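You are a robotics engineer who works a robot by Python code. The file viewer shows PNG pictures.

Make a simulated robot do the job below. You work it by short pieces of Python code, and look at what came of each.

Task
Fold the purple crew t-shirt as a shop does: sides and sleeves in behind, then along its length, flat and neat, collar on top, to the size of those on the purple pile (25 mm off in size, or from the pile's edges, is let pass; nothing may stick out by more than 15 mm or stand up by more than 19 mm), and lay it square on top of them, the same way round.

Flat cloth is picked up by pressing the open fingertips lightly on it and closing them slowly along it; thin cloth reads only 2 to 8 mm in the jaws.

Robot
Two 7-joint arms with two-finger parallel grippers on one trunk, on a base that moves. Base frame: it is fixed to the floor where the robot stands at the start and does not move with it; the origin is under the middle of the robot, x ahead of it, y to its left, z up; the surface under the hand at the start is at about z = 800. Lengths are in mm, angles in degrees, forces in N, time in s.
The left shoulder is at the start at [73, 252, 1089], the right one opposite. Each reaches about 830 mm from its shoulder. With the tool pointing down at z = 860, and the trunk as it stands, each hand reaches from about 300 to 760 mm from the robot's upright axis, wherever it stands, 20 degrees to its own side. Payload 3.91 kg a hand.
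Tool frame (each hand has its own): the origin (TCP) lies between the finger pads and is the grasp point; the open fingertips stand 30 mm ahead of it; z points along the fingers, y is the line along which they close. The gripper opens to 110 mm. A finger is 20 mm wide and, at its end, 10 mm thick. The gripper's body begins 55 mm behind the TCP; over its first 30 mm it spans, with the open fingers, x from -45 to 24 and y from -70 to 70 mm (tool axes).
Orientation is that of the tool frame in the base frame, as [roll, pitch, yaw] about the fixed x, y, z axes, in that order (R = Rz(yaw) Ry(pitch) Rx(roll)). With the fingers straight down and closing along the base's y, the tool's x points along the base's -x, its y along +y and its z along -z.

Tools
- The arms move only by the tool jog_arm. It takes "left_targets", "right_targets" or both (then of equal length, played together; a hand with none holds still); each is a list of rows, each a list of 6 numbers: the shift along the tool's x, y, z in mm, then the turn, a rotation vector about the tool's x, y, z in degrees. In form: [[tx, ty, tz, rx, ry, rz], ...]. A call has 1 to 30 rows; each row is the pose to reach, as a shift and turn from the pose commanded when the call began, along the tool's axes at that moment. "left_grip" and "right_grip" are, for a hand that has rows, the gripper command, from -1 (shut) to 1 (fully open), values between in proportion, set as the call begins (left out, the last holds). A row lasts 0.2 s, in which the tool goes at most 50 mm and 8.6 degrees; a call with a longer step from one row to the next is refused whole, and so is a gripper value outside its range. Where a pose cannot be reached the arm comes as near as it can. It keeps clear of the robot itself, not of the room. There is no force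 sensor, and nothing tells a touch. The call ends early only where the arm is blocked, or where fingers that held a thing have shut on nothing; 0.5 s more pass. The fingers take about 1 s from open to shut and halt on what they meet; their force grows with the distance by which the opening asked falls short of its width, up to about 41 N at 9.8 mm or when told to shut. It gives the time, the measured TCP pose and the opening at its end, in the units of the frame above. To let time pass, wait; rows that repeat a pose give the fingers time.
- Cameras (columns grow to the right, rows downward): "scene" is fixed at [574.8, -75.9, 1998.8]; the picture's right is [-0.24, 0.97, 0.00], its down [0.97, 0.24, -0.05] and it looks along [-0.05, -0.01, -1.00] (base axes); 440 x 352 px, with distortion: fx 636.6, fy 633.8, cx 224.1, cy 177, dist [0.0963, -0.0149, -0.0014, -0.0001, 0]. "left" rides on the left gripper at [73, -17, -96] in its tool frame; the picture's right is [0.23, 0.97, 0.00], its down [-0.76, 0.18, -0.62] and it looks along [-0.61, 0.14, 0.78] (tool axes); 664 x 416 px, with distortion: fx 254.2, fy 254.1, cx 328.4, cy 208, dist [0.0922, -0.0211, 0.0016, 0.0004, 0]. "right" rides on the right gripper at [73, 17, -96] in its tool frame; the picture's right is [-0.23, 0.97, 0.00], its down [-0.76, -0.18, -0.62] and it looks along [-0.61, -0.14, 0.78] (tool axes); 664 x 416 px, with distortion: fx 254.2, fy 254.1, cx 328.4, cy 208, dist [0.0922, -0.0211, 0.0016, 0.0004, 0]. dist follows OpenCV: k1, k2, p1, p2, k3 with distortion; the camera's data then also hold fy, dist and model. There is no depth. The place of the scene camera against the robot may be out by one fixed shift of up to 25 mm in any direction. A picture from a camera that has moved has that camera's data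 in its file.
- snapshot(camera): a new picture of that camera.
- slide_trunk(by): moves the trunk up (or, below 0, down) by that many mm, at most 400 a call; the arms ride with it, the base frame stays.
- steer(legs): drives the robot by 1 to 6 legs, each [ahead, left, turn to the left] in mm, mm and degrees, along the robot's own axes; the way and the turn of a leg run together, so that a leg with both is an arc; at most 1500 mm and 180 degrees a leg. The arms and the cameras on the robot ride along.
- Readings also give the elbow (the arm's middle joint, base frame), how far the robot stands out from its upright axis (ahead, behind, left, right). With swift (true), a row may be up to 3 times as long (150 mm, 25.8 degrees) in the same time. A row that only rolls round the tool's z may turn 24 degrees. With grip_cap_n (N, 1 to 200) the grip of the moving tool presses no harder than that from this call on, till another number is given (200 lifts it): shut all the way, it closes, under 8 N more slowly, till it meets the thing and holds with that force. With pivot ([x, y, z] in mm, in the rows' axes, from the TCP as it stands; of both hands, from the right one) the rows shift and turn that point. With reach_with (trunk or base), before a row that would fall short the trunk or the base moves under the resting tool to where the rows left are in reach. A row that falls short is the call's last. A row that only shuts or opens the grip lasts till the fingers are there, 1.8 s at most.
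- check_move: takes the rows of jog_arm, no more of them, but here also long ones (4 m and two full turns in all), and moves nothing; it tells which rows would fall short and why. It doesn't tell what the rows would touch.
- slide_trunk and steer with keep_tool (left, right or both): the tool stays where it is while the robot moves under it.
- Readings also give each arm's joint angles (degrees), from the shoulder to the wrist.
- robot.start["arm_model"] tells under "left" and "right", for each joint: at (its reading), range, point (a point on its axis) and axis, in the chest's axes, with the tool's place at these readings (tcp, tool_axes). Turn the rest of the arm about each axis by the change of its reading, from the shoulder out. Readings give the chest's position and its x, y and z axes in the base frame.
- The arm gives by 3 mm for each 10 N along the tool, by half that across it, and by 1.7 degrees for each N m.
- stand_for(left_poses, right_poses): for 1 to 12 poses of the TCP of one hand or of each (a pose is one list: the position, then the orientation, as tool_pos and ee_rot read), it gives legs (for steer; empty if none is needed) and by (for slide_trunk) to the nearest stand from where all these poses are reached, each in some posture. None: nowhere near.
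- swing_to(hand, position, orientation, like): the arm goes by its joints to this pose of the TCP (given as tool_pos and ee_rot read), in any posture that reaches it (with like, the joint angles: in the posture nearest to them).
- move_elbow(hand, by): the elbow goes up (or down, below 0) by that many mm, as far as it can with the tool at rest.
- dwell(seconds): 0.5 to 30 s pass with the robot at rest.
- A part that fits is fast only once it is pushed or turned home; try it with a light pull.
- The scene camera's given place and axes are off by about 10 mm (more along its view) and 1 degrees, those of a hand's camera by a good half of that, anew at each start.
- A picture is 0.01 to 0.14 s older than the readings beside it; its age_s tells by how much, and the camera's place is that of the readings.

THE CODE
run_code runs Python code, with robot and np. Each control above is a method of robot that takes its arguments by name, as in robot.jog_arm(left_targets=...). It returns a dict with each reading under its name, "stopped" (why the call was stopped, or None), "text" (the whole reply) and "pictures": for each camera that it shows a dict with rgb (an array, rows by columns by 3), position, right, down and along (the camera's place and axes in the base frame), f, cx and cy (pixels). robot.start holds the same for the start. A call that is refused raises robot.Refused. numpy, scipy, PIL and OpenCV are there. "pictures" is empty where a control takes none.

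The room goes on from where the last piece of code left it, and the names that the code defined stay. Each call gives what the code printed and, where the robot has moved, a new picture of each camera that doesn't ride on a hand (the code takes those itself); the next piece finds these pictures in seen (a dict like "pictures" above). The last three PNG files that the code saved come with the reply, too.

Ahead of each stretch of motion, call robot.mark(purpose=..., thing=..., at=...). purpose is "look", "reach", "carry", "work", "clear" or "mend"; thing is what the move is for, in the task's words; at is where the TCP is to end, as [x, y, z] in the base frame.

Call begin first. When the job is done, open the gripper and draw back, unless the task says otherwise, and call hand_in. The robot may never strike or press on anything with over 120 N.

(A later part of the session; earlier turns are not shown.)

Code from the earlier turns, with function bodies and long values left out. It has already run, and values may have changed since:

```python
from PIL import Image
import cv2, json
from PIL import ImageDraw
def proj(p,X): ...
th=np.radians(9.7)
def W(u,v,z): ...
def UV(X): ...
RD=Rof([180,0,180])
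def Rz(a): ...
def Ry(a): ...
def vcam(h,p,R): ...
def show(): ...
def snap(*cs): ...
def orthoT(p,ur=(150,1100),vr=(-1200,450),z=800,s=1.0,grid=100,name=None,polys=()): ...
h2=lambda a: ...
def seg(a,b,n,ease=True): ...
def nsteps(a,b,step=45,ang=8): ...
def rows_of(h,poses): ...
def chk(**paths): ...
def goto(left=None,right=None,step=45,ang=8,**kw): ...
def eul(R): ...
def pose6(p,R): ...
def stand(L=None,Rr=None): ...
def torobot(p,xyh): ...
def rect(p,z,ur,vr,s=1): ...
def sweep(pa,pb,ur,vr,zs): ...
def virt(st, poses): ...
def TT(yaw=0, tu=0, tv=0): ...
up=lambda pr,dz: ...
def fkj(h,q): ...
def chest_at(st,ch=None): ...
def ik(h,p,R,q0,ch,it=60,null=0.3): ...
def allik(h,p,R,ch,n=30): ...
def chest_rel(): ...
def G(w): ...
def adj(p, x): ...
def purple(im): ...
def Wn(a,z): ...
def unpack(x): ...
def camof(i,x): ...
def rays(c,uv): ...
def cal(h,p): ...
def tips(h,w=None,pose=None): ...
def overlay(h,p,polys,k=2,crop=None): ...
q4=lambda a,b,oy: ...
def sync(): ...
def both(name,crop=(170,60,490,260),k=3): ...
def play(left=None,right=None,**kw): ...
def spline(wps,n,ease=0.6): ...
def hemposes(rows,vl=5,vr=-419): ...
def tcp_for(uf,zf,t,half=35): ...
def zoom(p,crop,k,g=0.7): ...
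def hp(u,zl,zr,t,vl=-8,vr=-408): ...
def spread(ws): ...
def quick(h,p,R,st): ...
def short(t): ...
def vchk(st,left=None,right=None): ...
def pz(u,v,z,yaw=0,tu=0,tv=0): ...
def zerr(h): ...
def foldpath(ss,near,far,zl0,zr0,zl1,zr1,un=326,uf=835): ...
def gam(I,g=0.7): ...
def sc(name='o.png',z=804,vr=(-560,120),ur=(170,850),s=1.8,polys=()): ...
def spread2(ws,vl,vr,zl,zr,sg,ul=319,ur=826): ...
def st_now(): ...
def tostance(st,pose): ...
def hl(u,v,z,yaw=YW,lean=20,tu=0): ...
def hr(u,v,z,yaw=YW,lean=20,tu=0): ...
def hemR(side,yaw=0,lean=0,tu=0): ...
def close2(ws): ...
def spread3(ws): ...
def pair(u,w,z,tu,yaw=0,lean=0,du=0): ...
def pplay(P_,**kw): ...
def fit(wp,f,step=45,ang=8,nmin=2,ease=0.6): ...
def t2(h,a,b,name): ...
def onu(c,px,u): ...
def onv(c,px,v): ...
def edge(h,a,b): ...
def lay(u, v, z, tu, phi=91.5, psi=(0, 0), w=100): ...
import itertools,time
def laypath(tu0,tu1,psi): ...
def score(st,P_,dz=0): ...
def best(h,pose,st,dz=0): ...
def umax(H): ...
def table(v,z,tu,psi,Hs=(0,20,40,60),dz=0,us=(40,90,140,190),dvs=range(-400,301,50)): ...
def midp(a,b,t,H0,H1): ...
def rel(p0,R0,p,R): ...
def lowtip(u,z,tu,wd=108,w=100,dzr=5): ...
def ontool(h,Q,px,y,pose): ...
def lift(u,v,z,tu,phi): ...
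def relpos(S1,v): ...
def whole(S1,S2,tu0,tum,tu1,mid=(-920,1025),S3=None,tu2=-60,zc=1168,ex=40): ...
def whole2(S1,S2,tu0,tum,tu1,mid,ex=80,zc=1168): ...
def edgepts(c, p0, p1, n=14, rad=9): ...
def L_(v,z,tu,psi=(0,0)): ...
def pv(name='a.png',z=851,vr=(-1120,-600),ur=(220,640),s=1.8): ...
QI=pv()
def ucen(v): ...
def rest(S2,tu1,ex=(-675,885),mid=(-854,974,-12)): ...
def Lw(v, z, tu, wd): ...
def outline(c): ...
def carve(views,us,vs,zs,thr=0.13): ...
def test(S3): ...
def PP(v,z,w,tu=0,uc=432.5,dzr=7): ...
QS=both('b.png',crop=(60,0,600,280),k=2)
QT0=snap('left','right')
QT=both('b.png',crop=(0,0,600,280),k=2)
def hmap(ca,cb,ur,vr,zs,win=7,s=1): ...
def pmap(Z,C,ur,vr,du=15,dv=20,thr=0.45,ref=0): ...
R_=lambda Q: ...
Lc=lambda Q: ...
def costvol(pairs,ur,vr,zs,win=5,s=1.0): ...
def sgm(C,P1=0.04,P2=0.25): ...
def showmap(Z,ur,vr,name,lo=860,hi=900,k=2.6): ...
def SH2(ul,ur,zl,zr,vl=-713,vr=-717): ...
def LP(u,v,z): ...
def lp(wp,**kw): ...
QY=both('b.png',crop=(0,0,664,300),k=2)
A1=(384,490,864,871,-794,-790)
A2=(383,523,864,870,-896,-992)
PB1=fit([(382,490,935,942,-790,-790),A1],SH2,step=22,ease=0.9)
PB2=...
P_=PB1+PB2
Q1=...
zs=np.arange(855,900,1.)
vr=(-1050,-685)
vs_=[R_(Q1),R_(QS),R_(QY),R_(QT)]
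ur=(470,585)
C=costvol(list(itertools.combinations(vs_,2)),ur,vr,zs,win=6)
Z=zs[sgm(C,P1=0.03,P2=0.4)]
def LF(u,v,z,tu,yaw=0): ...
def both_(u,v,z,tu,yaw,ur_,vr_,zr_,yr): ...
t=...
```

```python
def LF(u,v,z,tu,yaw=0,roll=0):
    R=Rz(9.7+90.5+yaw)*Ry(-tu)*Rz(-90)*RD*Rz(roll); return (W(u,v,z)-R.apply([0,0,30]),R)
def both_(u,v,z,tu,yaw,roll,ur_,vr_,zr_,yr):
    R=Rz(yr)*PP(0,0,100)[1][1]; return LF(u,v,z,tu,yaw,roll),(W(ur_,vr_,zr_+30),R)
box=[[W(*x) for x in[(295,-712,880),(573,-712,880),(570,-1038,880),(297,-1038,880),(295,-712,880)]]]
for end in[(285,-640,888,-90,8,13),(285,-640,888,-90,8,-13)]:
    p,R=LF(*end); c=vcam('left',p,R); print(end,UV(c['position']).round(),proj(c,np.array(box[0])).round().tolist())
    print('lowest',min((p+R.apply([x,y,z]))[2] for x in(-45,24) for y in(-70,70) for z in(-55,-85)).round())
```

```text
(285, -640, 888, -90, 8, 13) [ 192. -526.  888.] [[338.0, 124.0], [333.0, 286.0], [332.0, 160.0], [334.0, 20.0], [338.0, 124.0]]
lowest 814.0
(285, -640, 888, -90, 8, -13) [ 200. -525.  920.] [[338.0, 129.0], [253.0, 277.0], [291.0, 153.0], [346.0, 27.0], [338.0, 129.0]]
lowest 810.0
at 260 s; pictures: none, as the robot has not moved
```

```python
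wp=[(342,-991,863,0,0,0,565,-930,1020,0),(342,-988,900,0,0,0,563,-932,1028,0),(335,-860,970,-28,2,3,545,-945,1055,-5),(305,-690,962,-65,5,9,520,-955,1080,-10),(285,-640,886,-90,8,13,505,-960,1090,-15)]
PB=fit(wp,both_,step=42,ang=8)
t=short(chk(left=[p[0] for p in PB],right=[p[1] for p in PB])); print(t,len(PB))
print([ (UV(min((x for f in tips('left',100,p[0]) for x in f),key=lambda x:x[2])).round()).tolist() for p in PB])
if t=='ok':
    robot.mark(purpose='clear',thing='folded purple t-shirt',at=[float(x) for x in PB[-1][0][0]])
    pplay(PB[:2])
    pplay(PB[2:],left_grip=G(100),right_grip=1)
    Q2=both('b.png',crop=(0,0,664,300),k=2); show()
```

```text
ok 18
[[332.0, -941.0, 877.0], [332.0, -939.0, 894.0], [331.0, -925.0, 909.0], [331.0, -911.0, 923.0], [330.0, -888.0, 934.0], [329.0, -858.0, 942.0], [327.0, -827.0, 944.0], [325.0, -799.0, 940.0], [322.0, -769.0, 933.0], [318.0, -738.0, 927.0], [313.0, -710.0, 921.0], [308.0, -685.0, 914.0], [303.0, -668.0, 908.0], [299.0, -656.0, 898.0], [296.0, -648.0, 879.0], [293.0, -644.0, 858.0], [290.0, -641.0, 839.0], [289.0, -639.0, 825.0]]
left at [ 342.  -988.6  924.3] err [0.  0.3 0. ] 0.1 w 50.3
right at [ 563.7 -931.7 1057.2] err [ 0.2 -0.1  0.7] 0.1 w 50.0
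left at [ 280.2 -610.6  886.2] err [-0.3 -0.3  0.2] 0.3 w 99.6
right at [ 505.2 -959.8 1120. ] err [0.2 0.2 0. ] 0.2 w 109.8
t 264.4 base [200.3, -995.3, 42.5] uv [   30. -1015.] chest [218.8, -979.0, 1204.5] [0.6934, 0.6354, -0.3398] out [570.0, 280.0, 520.0, 550.0]
left uvz [ 280.2 -610.6  886.2] [-89.9, 13.0, -161.5] w 99.6 q [60.6, 40.6, -59.8, 64.8, 148.1, -94.2, -32.6]
right uvz [ 505.2 -959.8 1120. ] [-180.0, 0.0, -4.6] w 109.8 q [137.1, 46.7, -103.7, 112.9, 109.5, -88.9, -69.2]
at 264 s; pictures: scene, b.png
```

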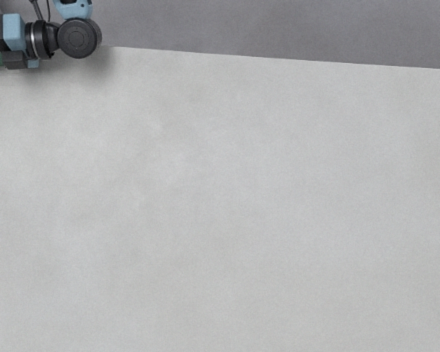

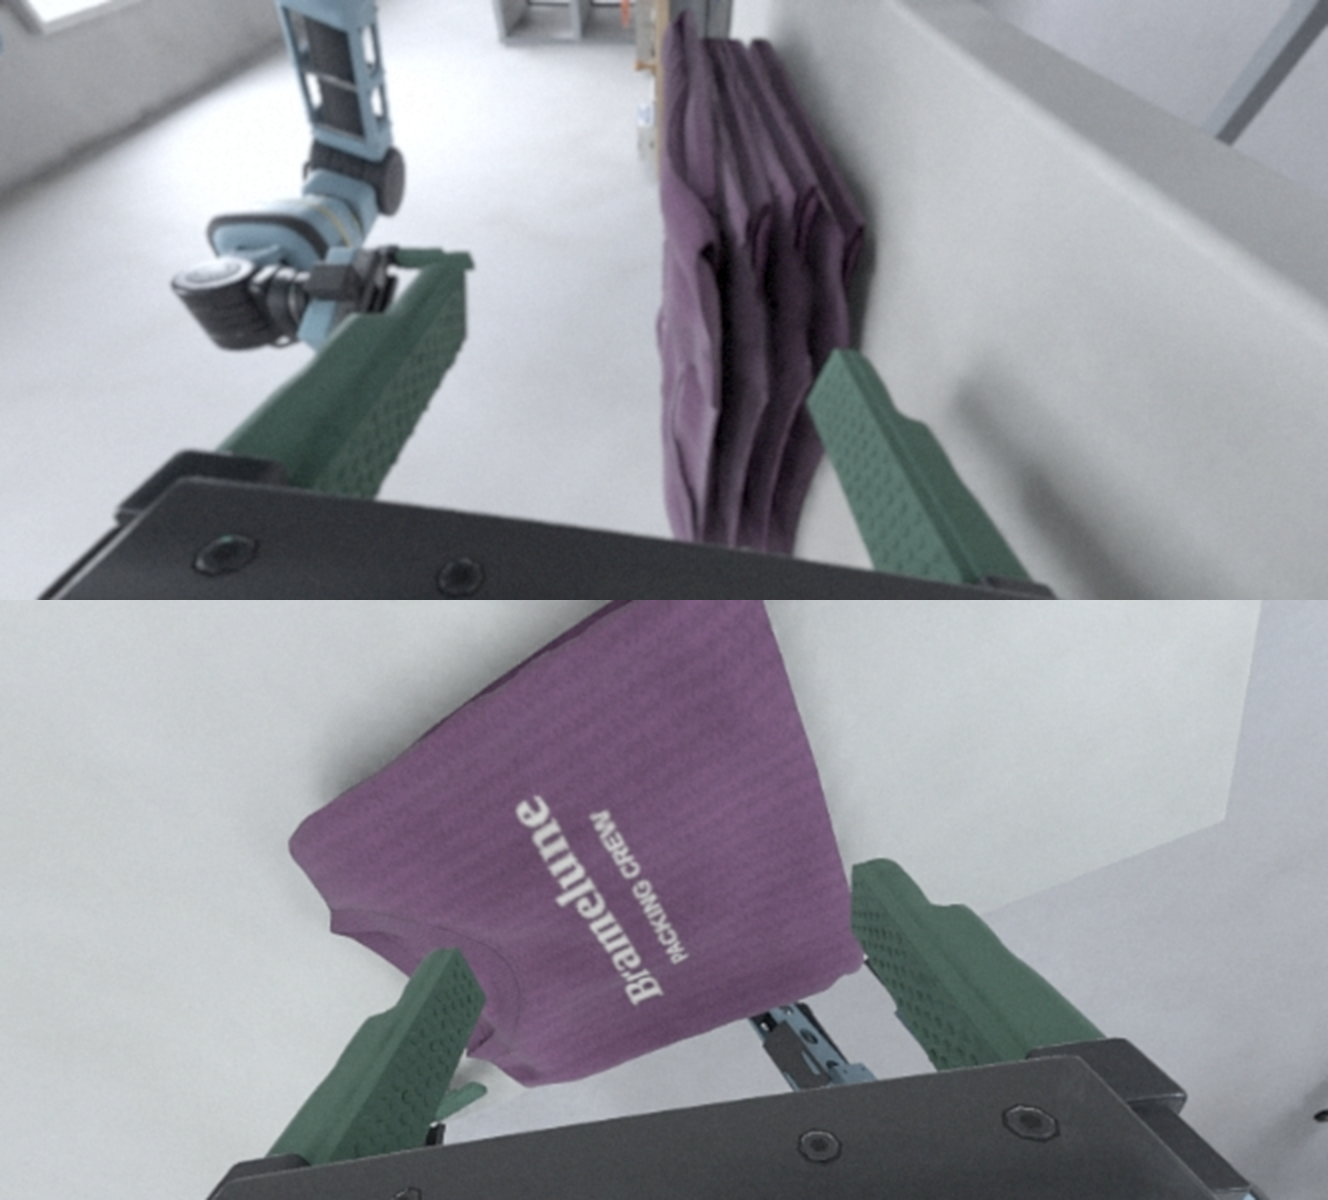

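```python
acc=np.mean([snap('left')['left']['rgb'].astype(float) for i in range(4)],0).astype(np.uint8)
c=dict(Lc(Q2)); c['rgb']=acc; o=UV(c['position']); print(o.round(1))
# cylindrical view: azimuth against elevation
az=np.radians(np.arange(6,66,0.04)); el=np.radians(np.arange(6,-22,-0.04)); E,A_=np.meshgrid(el,az,indexing='ij')
D=np.stack([np.sin(A_),-np.cos(A_),np.tan(E)],-1)*300+o
X=np.stack([D[...,0]*np.cos(th)-D[...,1]*np.sin(th),D[...,0]*np.sin(th)+D[...,1]*np.cos(th),D[...,2]],-1)
uv=proj(c,X).astype(np.float32); im=cv2.remap(acc,uv[...,0],uv[...,1],cv2.INTER_CUBIC)
I=Image.fromarray((255*(im/255.)**0.6).astype(np.uint8)); Dr=ImageDraw.Draw(I); Dr.line([(0,150),(1500,150)],fill=(255,255,0)); I.save('a.png')
f=im.astype(float); m=cv2.GaussianBlur(f[...,0]+f[...,2]-2*f[...,1],(0,0),3)
for a in range(12,60,3):
    j=int((a-6)/0.04); g=cv2.GaussianBlur(f.mean(2),(0,0),3)[80:260,j]; k=80+np.argmin(np.gradient(g)); e=6-k*0.04
    d=np.array([np.sin(np.radians(a)),-np.cos(np.radians(a))]); r=np.arange(100,700,5.); P=o[:2]+r[:,None]*d
    ins=r[(P[:,0]>295)&(P[:,0]<572)&(P[:,1]<-735)&(P[:,1]>-1040)]
    if len(ins): print(a,round(e,2),'z if near/far',(o[2]+np.tan(np.radians(e))*ins[[0,-1]]).round(1),ins[[0,-1]])
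pile=[(292,-715),(354,-683),(420,-701),(500,-680),(562,-709),(571,-730),(571,-1036),(435,-1044),(301,-1038),(292,-715)]
gam(orthoT(R_(Q2),ur=(240,630),vr=(-1100,-630),z=876,s=2.4,grid=50,polys=[pile])).save('c.png')
```

```text
[ 190.6 -525.4  885.3]
12 -1.2 z if near/far [874.7 874.3] [505. 525.]
15 0.4 z if near/far [888.1 889. ] [405. 530.]
18 0.48 z if near/far [888.1 889.8] [340. 540.]
21 -1.0 z if near/far [880.1 875.7] [295. 550.]
24 -0.08 z if near/far [884.9 884.5] [260. 560.]
27 -0.6 z if near/far [882.8 879.3] [240. 575.]
30 -0.52 z if near/far [883.1 879.9] [245. 590.]
33 -0.44 z if near/far [883.4 880.6] [250. 610.]
36 -0.08 z if near/far [884.9 884.4] [260. 635.]
39 0.12 z if near/far [885.8 886.5] [270. 605.]
42 -0.48 z if near/far [882.9 880.5] [285. 570.]
45 -0.36 z if near/far [883.4 881.9] [300. 535.]
48 -0.4 z if near/far [883.1 881.7] [315. 510.]
51 -0.56 z if near/far [882.  880.5] [335. 490.]
54 -2.6 z if near/far [868.9 863.9] [360. 470.]
57 -3.56 z if near/far [861.3 857.3] [385. 450.]
at 264 s; pictures: a.png, c.png
```

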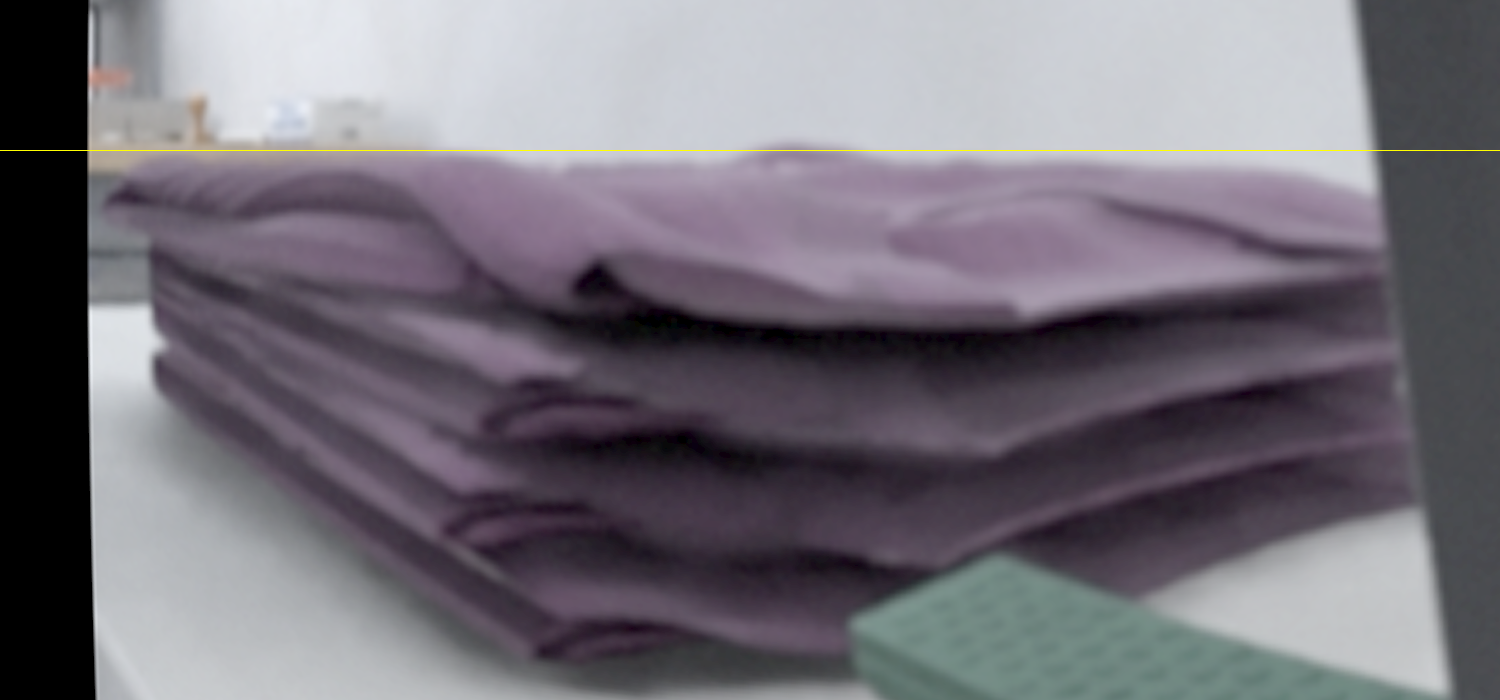

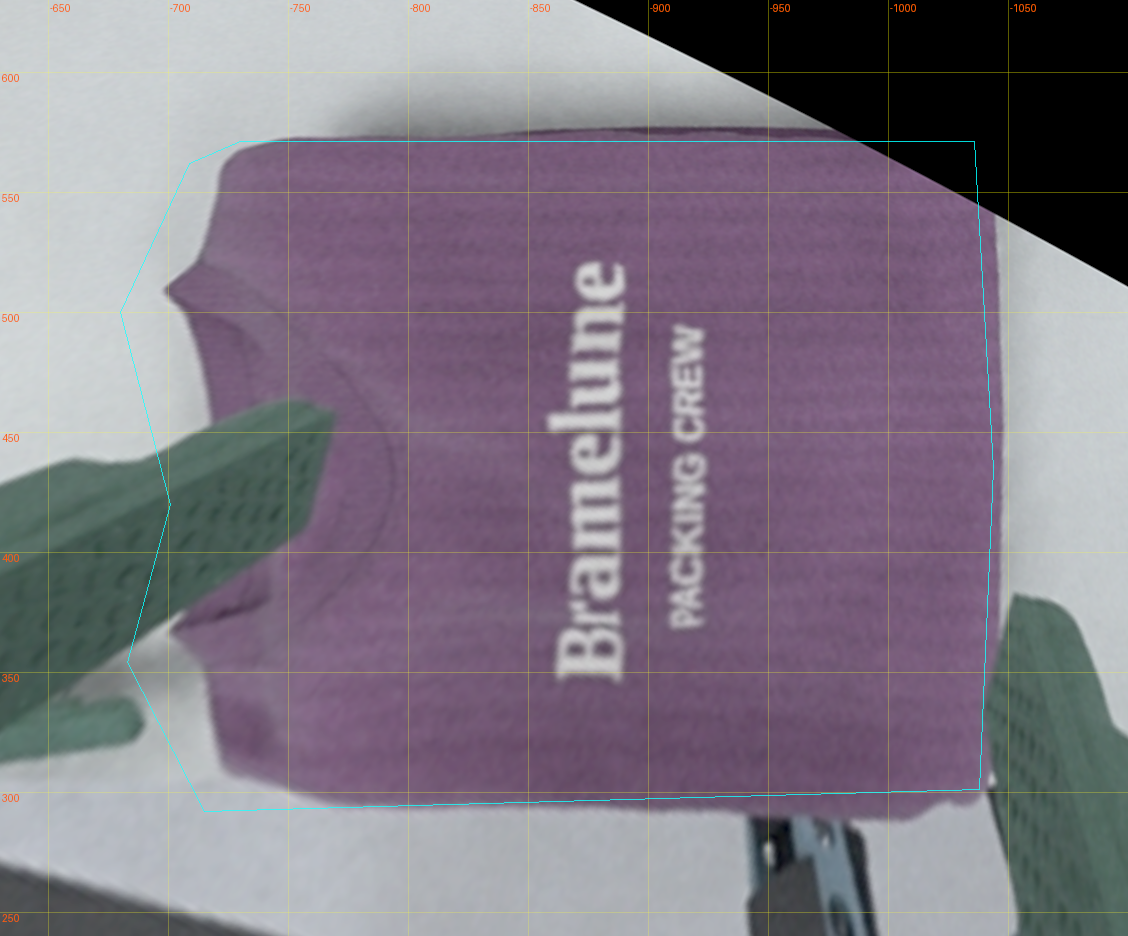

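```python
def rayp(a,e,r): return np.array([o[0]+r*np.sin(np.radians(a)),o[1]-r*np.cos(np.radians(a)),o[2]+r*np.tan(np.radians(e))])
im=np.array(gam(Image.fromarray(Q1['right']['rgb']).crop((330,30,470,130)).resize((1120,800),Image.LANCZOS)))
for a,e,col in[(35.8,-0.2,(255,255,0)),(37.8,0.3,(0,255,0)),(40.6,-0.1,(0,255,255))]:
    for r in range(520,660,20):
        x=(proj(R_(Q1),W(*rayp(a,e,r)))-[330,30]+.5)*8; cv2.circle(im,tuple(x.astype(int)),3,col,-1); cv2.putText(im,str(r),tuple(x.astype(int)+4),0,0.4,col)
    print(a,[rayp(a,e,r).round().tolist() for r in(580,600,620)])
Image.fromarray(im).save('a.png')
gam(I.crop((600,100,1000,230)).resize((1200,390),Image.LANCZOS)).save('c.png')
```

```text
35.8 [[530.0, -996.0, 883.0], [542.0, -1012.0, 883.0], [553.0, -1028.0, 883.0]]
37.8 [[546.0, -984.0, 888.0], [558.0, -999.0, 888.0], [571.0, -1015.0, 889.0]]
40.6 [[568.0, -966.0, 884.0], [581.0, -981.0, 884.0], [594.0, -996.0, 884.0]]
at 264 s; pictures: a.png, c.png
```

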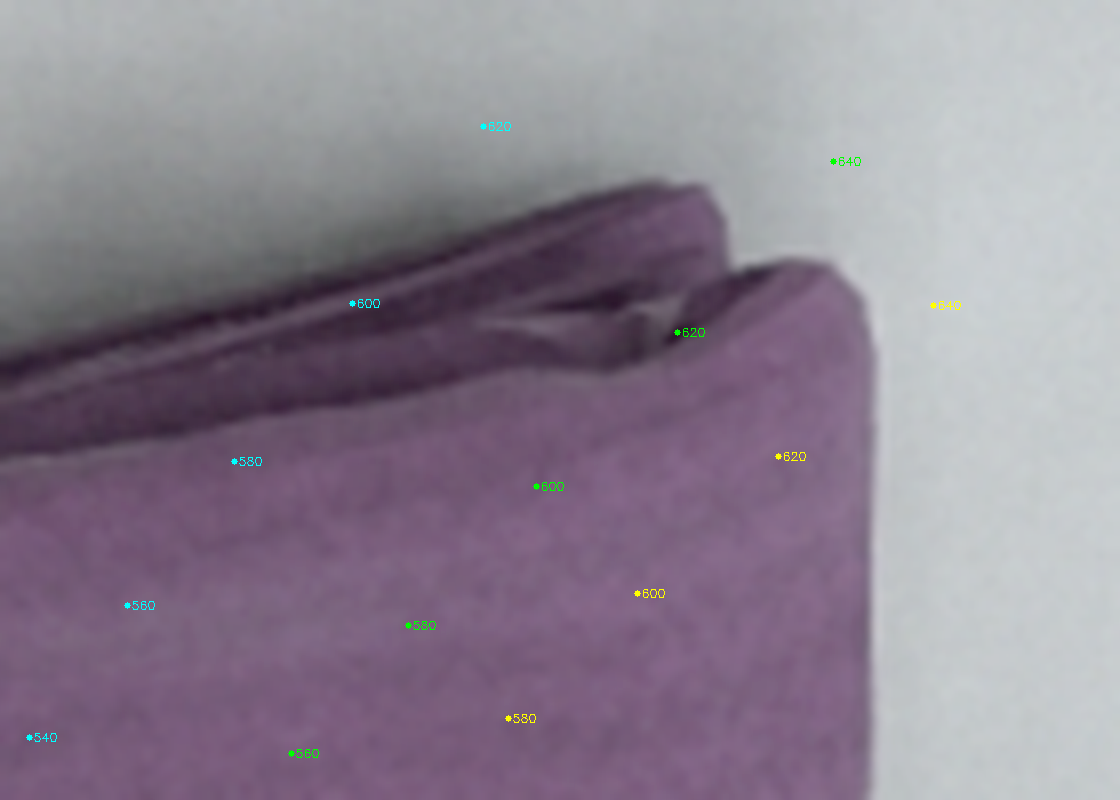

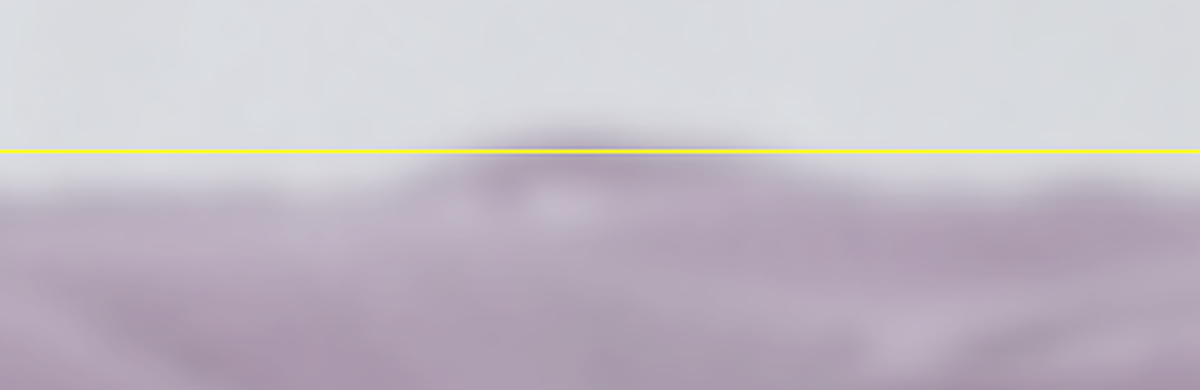

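```python
def RP(u,v,z,yr): 
    x=(W(u,v,z+30),Rz(yr)*PP(0,0,100)[1][1]); return x,x
D1=[p[0] for p in fit([(505,-960,1090,-15),(552,-1000,960,-3),(563,-1006,905,0),(563,-1006,869.5,0)],RP,step=35,ease=0.85)]
D2=[p[0] for p in fit([(563,-1006,869.5,0),(563,-1005,915,0),(545,-985,1020,-8),(525,-945,1085,-10)],RP,step=40)]
t=short(chk(right=D1+D2)); print(t)
def profile(name='a.png'):
    Q=snap('left'); c=dict(Lc(Q)); acc=np.mean([snap('left')['left']['rgb'].astype(float) for i in range(4)],0).astype(np.uint8)
    uv=proj(c,X).astype(np.float32); im=cv2.remap(acc,uv[...,0],uv[...,1],cv2.INTER_CUBIC)
    I=Image.fromarray((255*(im/255.)**0.6).astype(np.uint8)); ImageDraw.Draw(I).line([(0,150),(1500,150)],fill=(255,255,0)); I.save(name)
    g=cv2.GaussianBlur(im.astype(float).mean(2),(0,0),3)
    print([(a,round(6-(80+np.argmin(np.gradient(g[80:200,int((a-6)/0.04)])))*0.04,2)) for a in range(26,52,2)])
if t=='ok':
    robot.mark(purpose='work',thing='far fold corner of the purple t-shirt',at=[float(x) for x in D1[-1][0]])
    play(right=D1,right_grip=G(18))
    robot.mark(purpose='clear',thing='folded purple t-shirt',at=[float(x) for x in D2[-1][0]])
    play(right=D2[:2]); play(right=D2[2:],right_grip=1)
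    profile()
    Q3=snap('left','right')
    gam(orthoT(R_(Q3),ur=(240,630),vr=(-1100,-630),z=874,s=2.4,grid=50,polys=[pile])).save('c.png')
```

```text
ok
right at [  563.2 -1005.3   901.4] err [0.2 0.7 1.9] 0.2 w 18.0
right at [  563.3 -1005.1   944.4] err [ 0.3 -0.1 -0.3] 0.2 w 18.0
right at [ 524.9 -944.7 1115.7] err [-0.1  0.3  0.7] 0.3 w 109.8
[(26, np.float64(-0.32)), (28, np.float64(-0.56)), (30, np.float64(-0.52)), (32, np.float64(-0.32)), (34, np.float64(-0.52)), (36, np.float64(-0.2)), (38, np.float64(-0.12)), (40, np.float64(-0.12)), (42, np.float64(-0.36)), (44, np.float64(-0.32)), (46, np.float64(-0.4)), (48, np.float64(-0.36)), (50, np.float64(-0.4))]
at 269 s; pictures: scene, a.png, c.png
```

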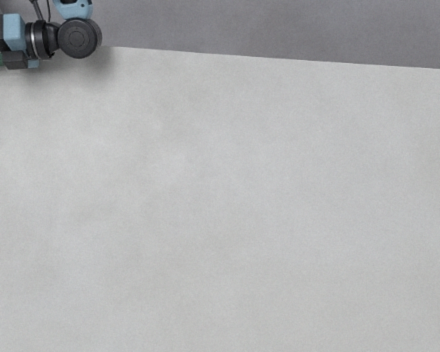

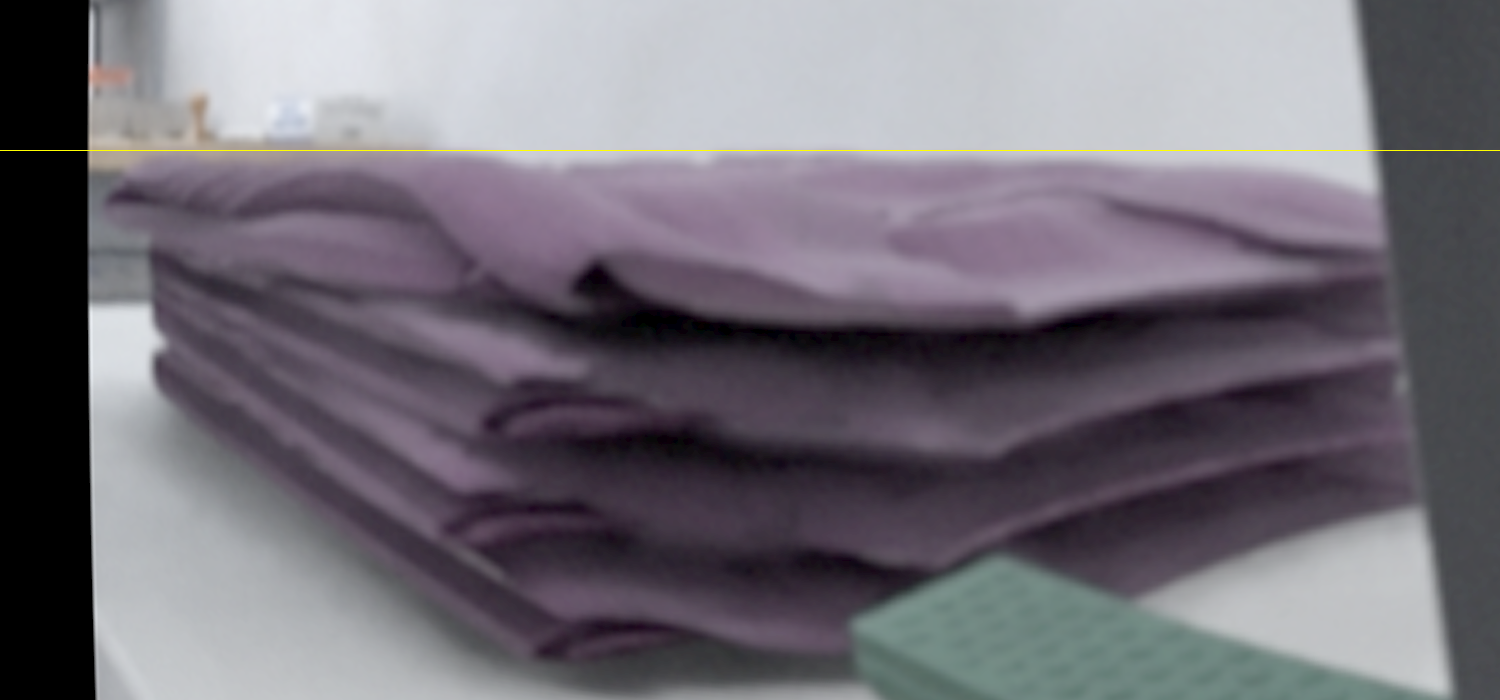

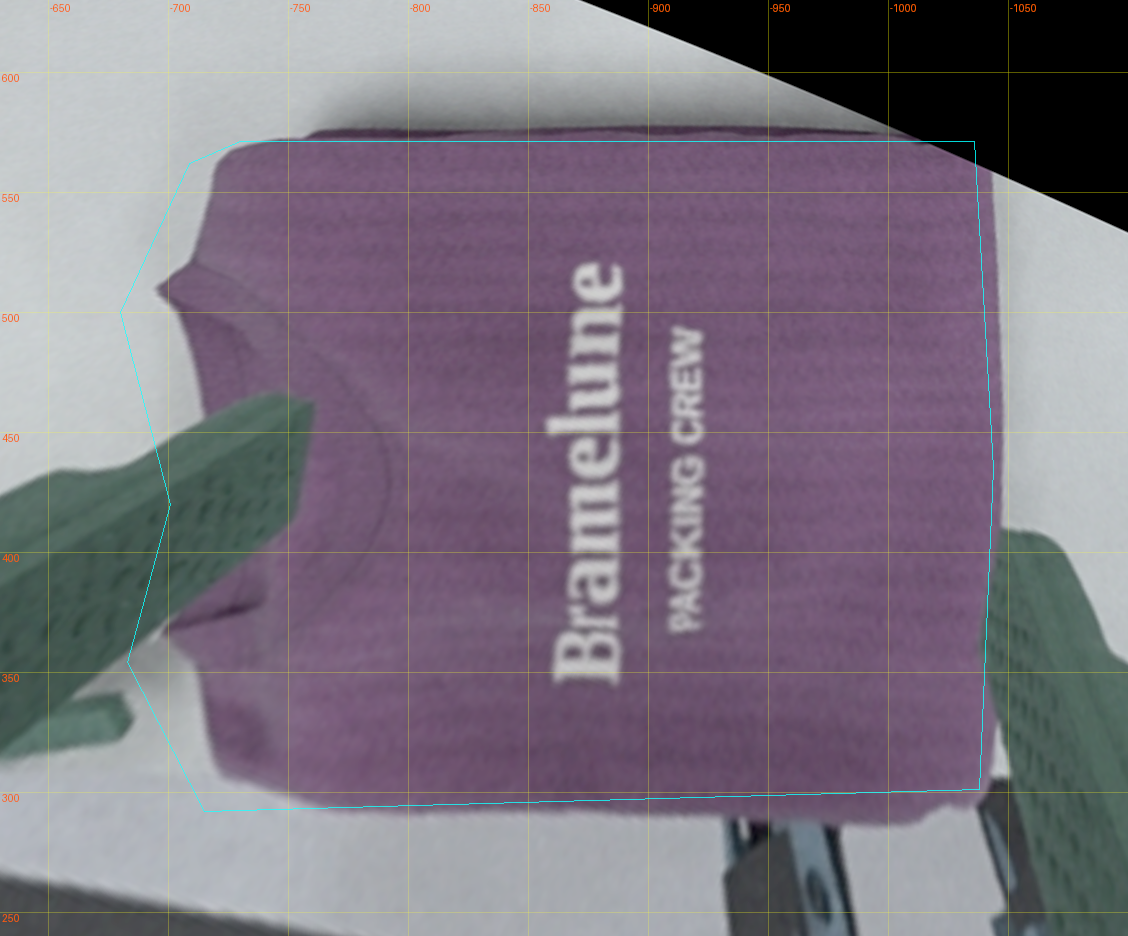

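```python
a=orthoT(Lc(Q1),ur=(260,350),vr=(-1070,-680),z=868,s=3.6,grid=10)
b=orthoT(Lc(QS),ur=(260,350),vr=(-1070,-680),z=868,s=3.6,grid=10)
c_=orthoT(Lc(QI),ur=(260,350),vr=(-1070,-680),z=851,s=3.6,grid=10)
d=orthoT(R_(Q1),ur=(520,610),vr=(-1070,-680),z=872,s=3.6,grid=10)
Image.fromarray((255*(np.vstack([np.array(x) for x in(a,b,c_,d)])/255.)**0.6).astype(np.uint8)).save('a.png')
print([UV(x['position']).round().tolist() for x in(Lc(Q1),Lc(QS),Lc(QI),R_(Q1))])
```

```text
[[268.0, -1008.0, 1062.0], [233.0, -921.0, 1039.0], [261.0, -1079.0, 1272.0], [635.0, -949.0, 1148.0]]
at 269 s; pictures: a.png
```

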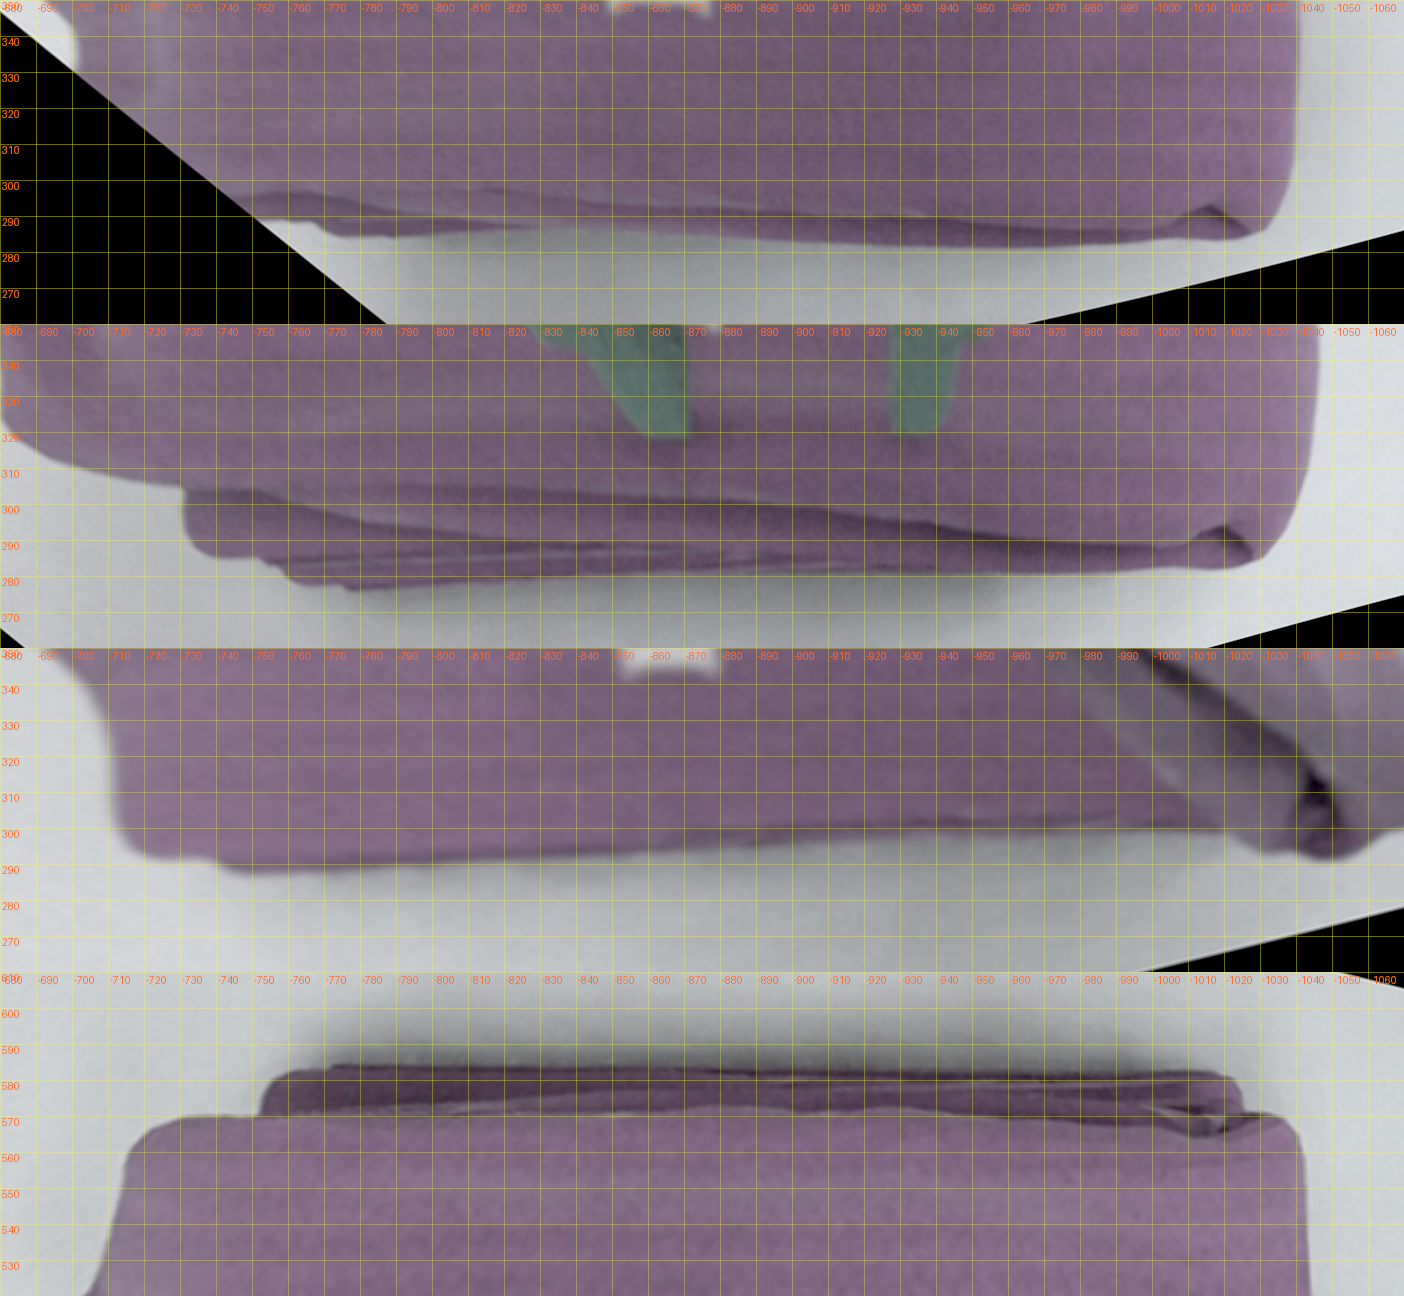

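```python
wp=[(285,-640,886,-90,8,13,525,-945,1085,-10),(270,-625,960,-72,6,9,480,-1030,1095,-22),(250,-620,1040,-45,0,0,420,-1130,1090,-35)]
PB=fit(wp,both_,step=40,ang=8)
t=short(chk(left=[p[0] for p in PB],right=[p[1] for p in PB])); print(t,len(PB))
if t=='ok':
    robot.mark(purpose='clear',thing='folded purple t-shirt',at=[float(x) for x in PB[-1][0][0]])
    pplay(PB,left_grip=1,right_grip=1)
    Q4=both('b.png',crop=(0,0,664,300),k=2); show()
```

```text
ok 8
left at [ 249.6 -599.  1060.8] err [-0.2 -0.2 -0.4] 0.1 w 109.8
right at [  420.8 -1129.9  1120.6] err [0.8 0.1 0.6] 0.2 w 109.8
t 271.6 base [200.3, -995.3, 42.5] uv [   30. -1015.] chest [218.6, -978.8, 1204.8] [0.6936, 0.6355, -0.3393] out [550.0, 280.0, 600.0, 640.0]
left uvz [ 249.6 -599.  1060.8] [-135.1, -0.1, -169.8] w 109.8 q [89.3, 58.0, -63.3, 102.4, 125.6, -91.8, 14.0]
right uvz [  420.8 -1129.9  1120.6] [-179.9, 0.1, -24.7] w 109.8 q [147.9, 79.1, -102.0, 144.0, 114.9, -98.9, -46.7]
at 272 s; pictures: scene, b.png
```

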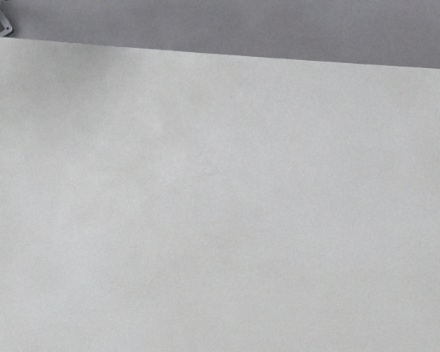

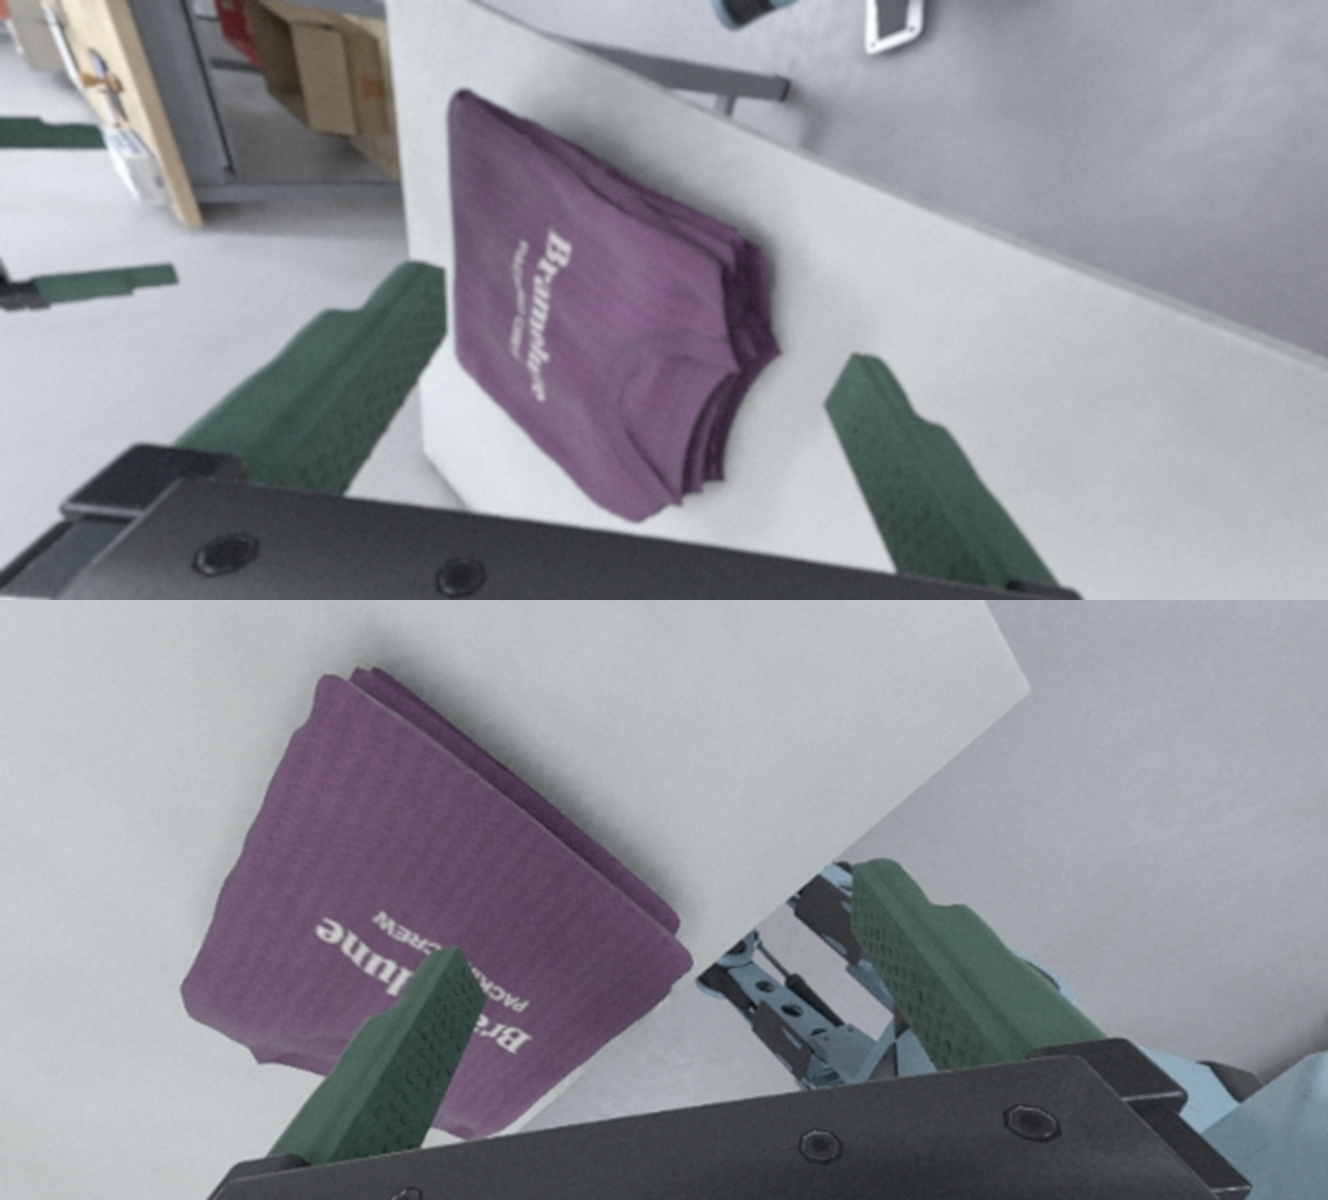

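Request:
hand_in()

```text
Handed in.
```

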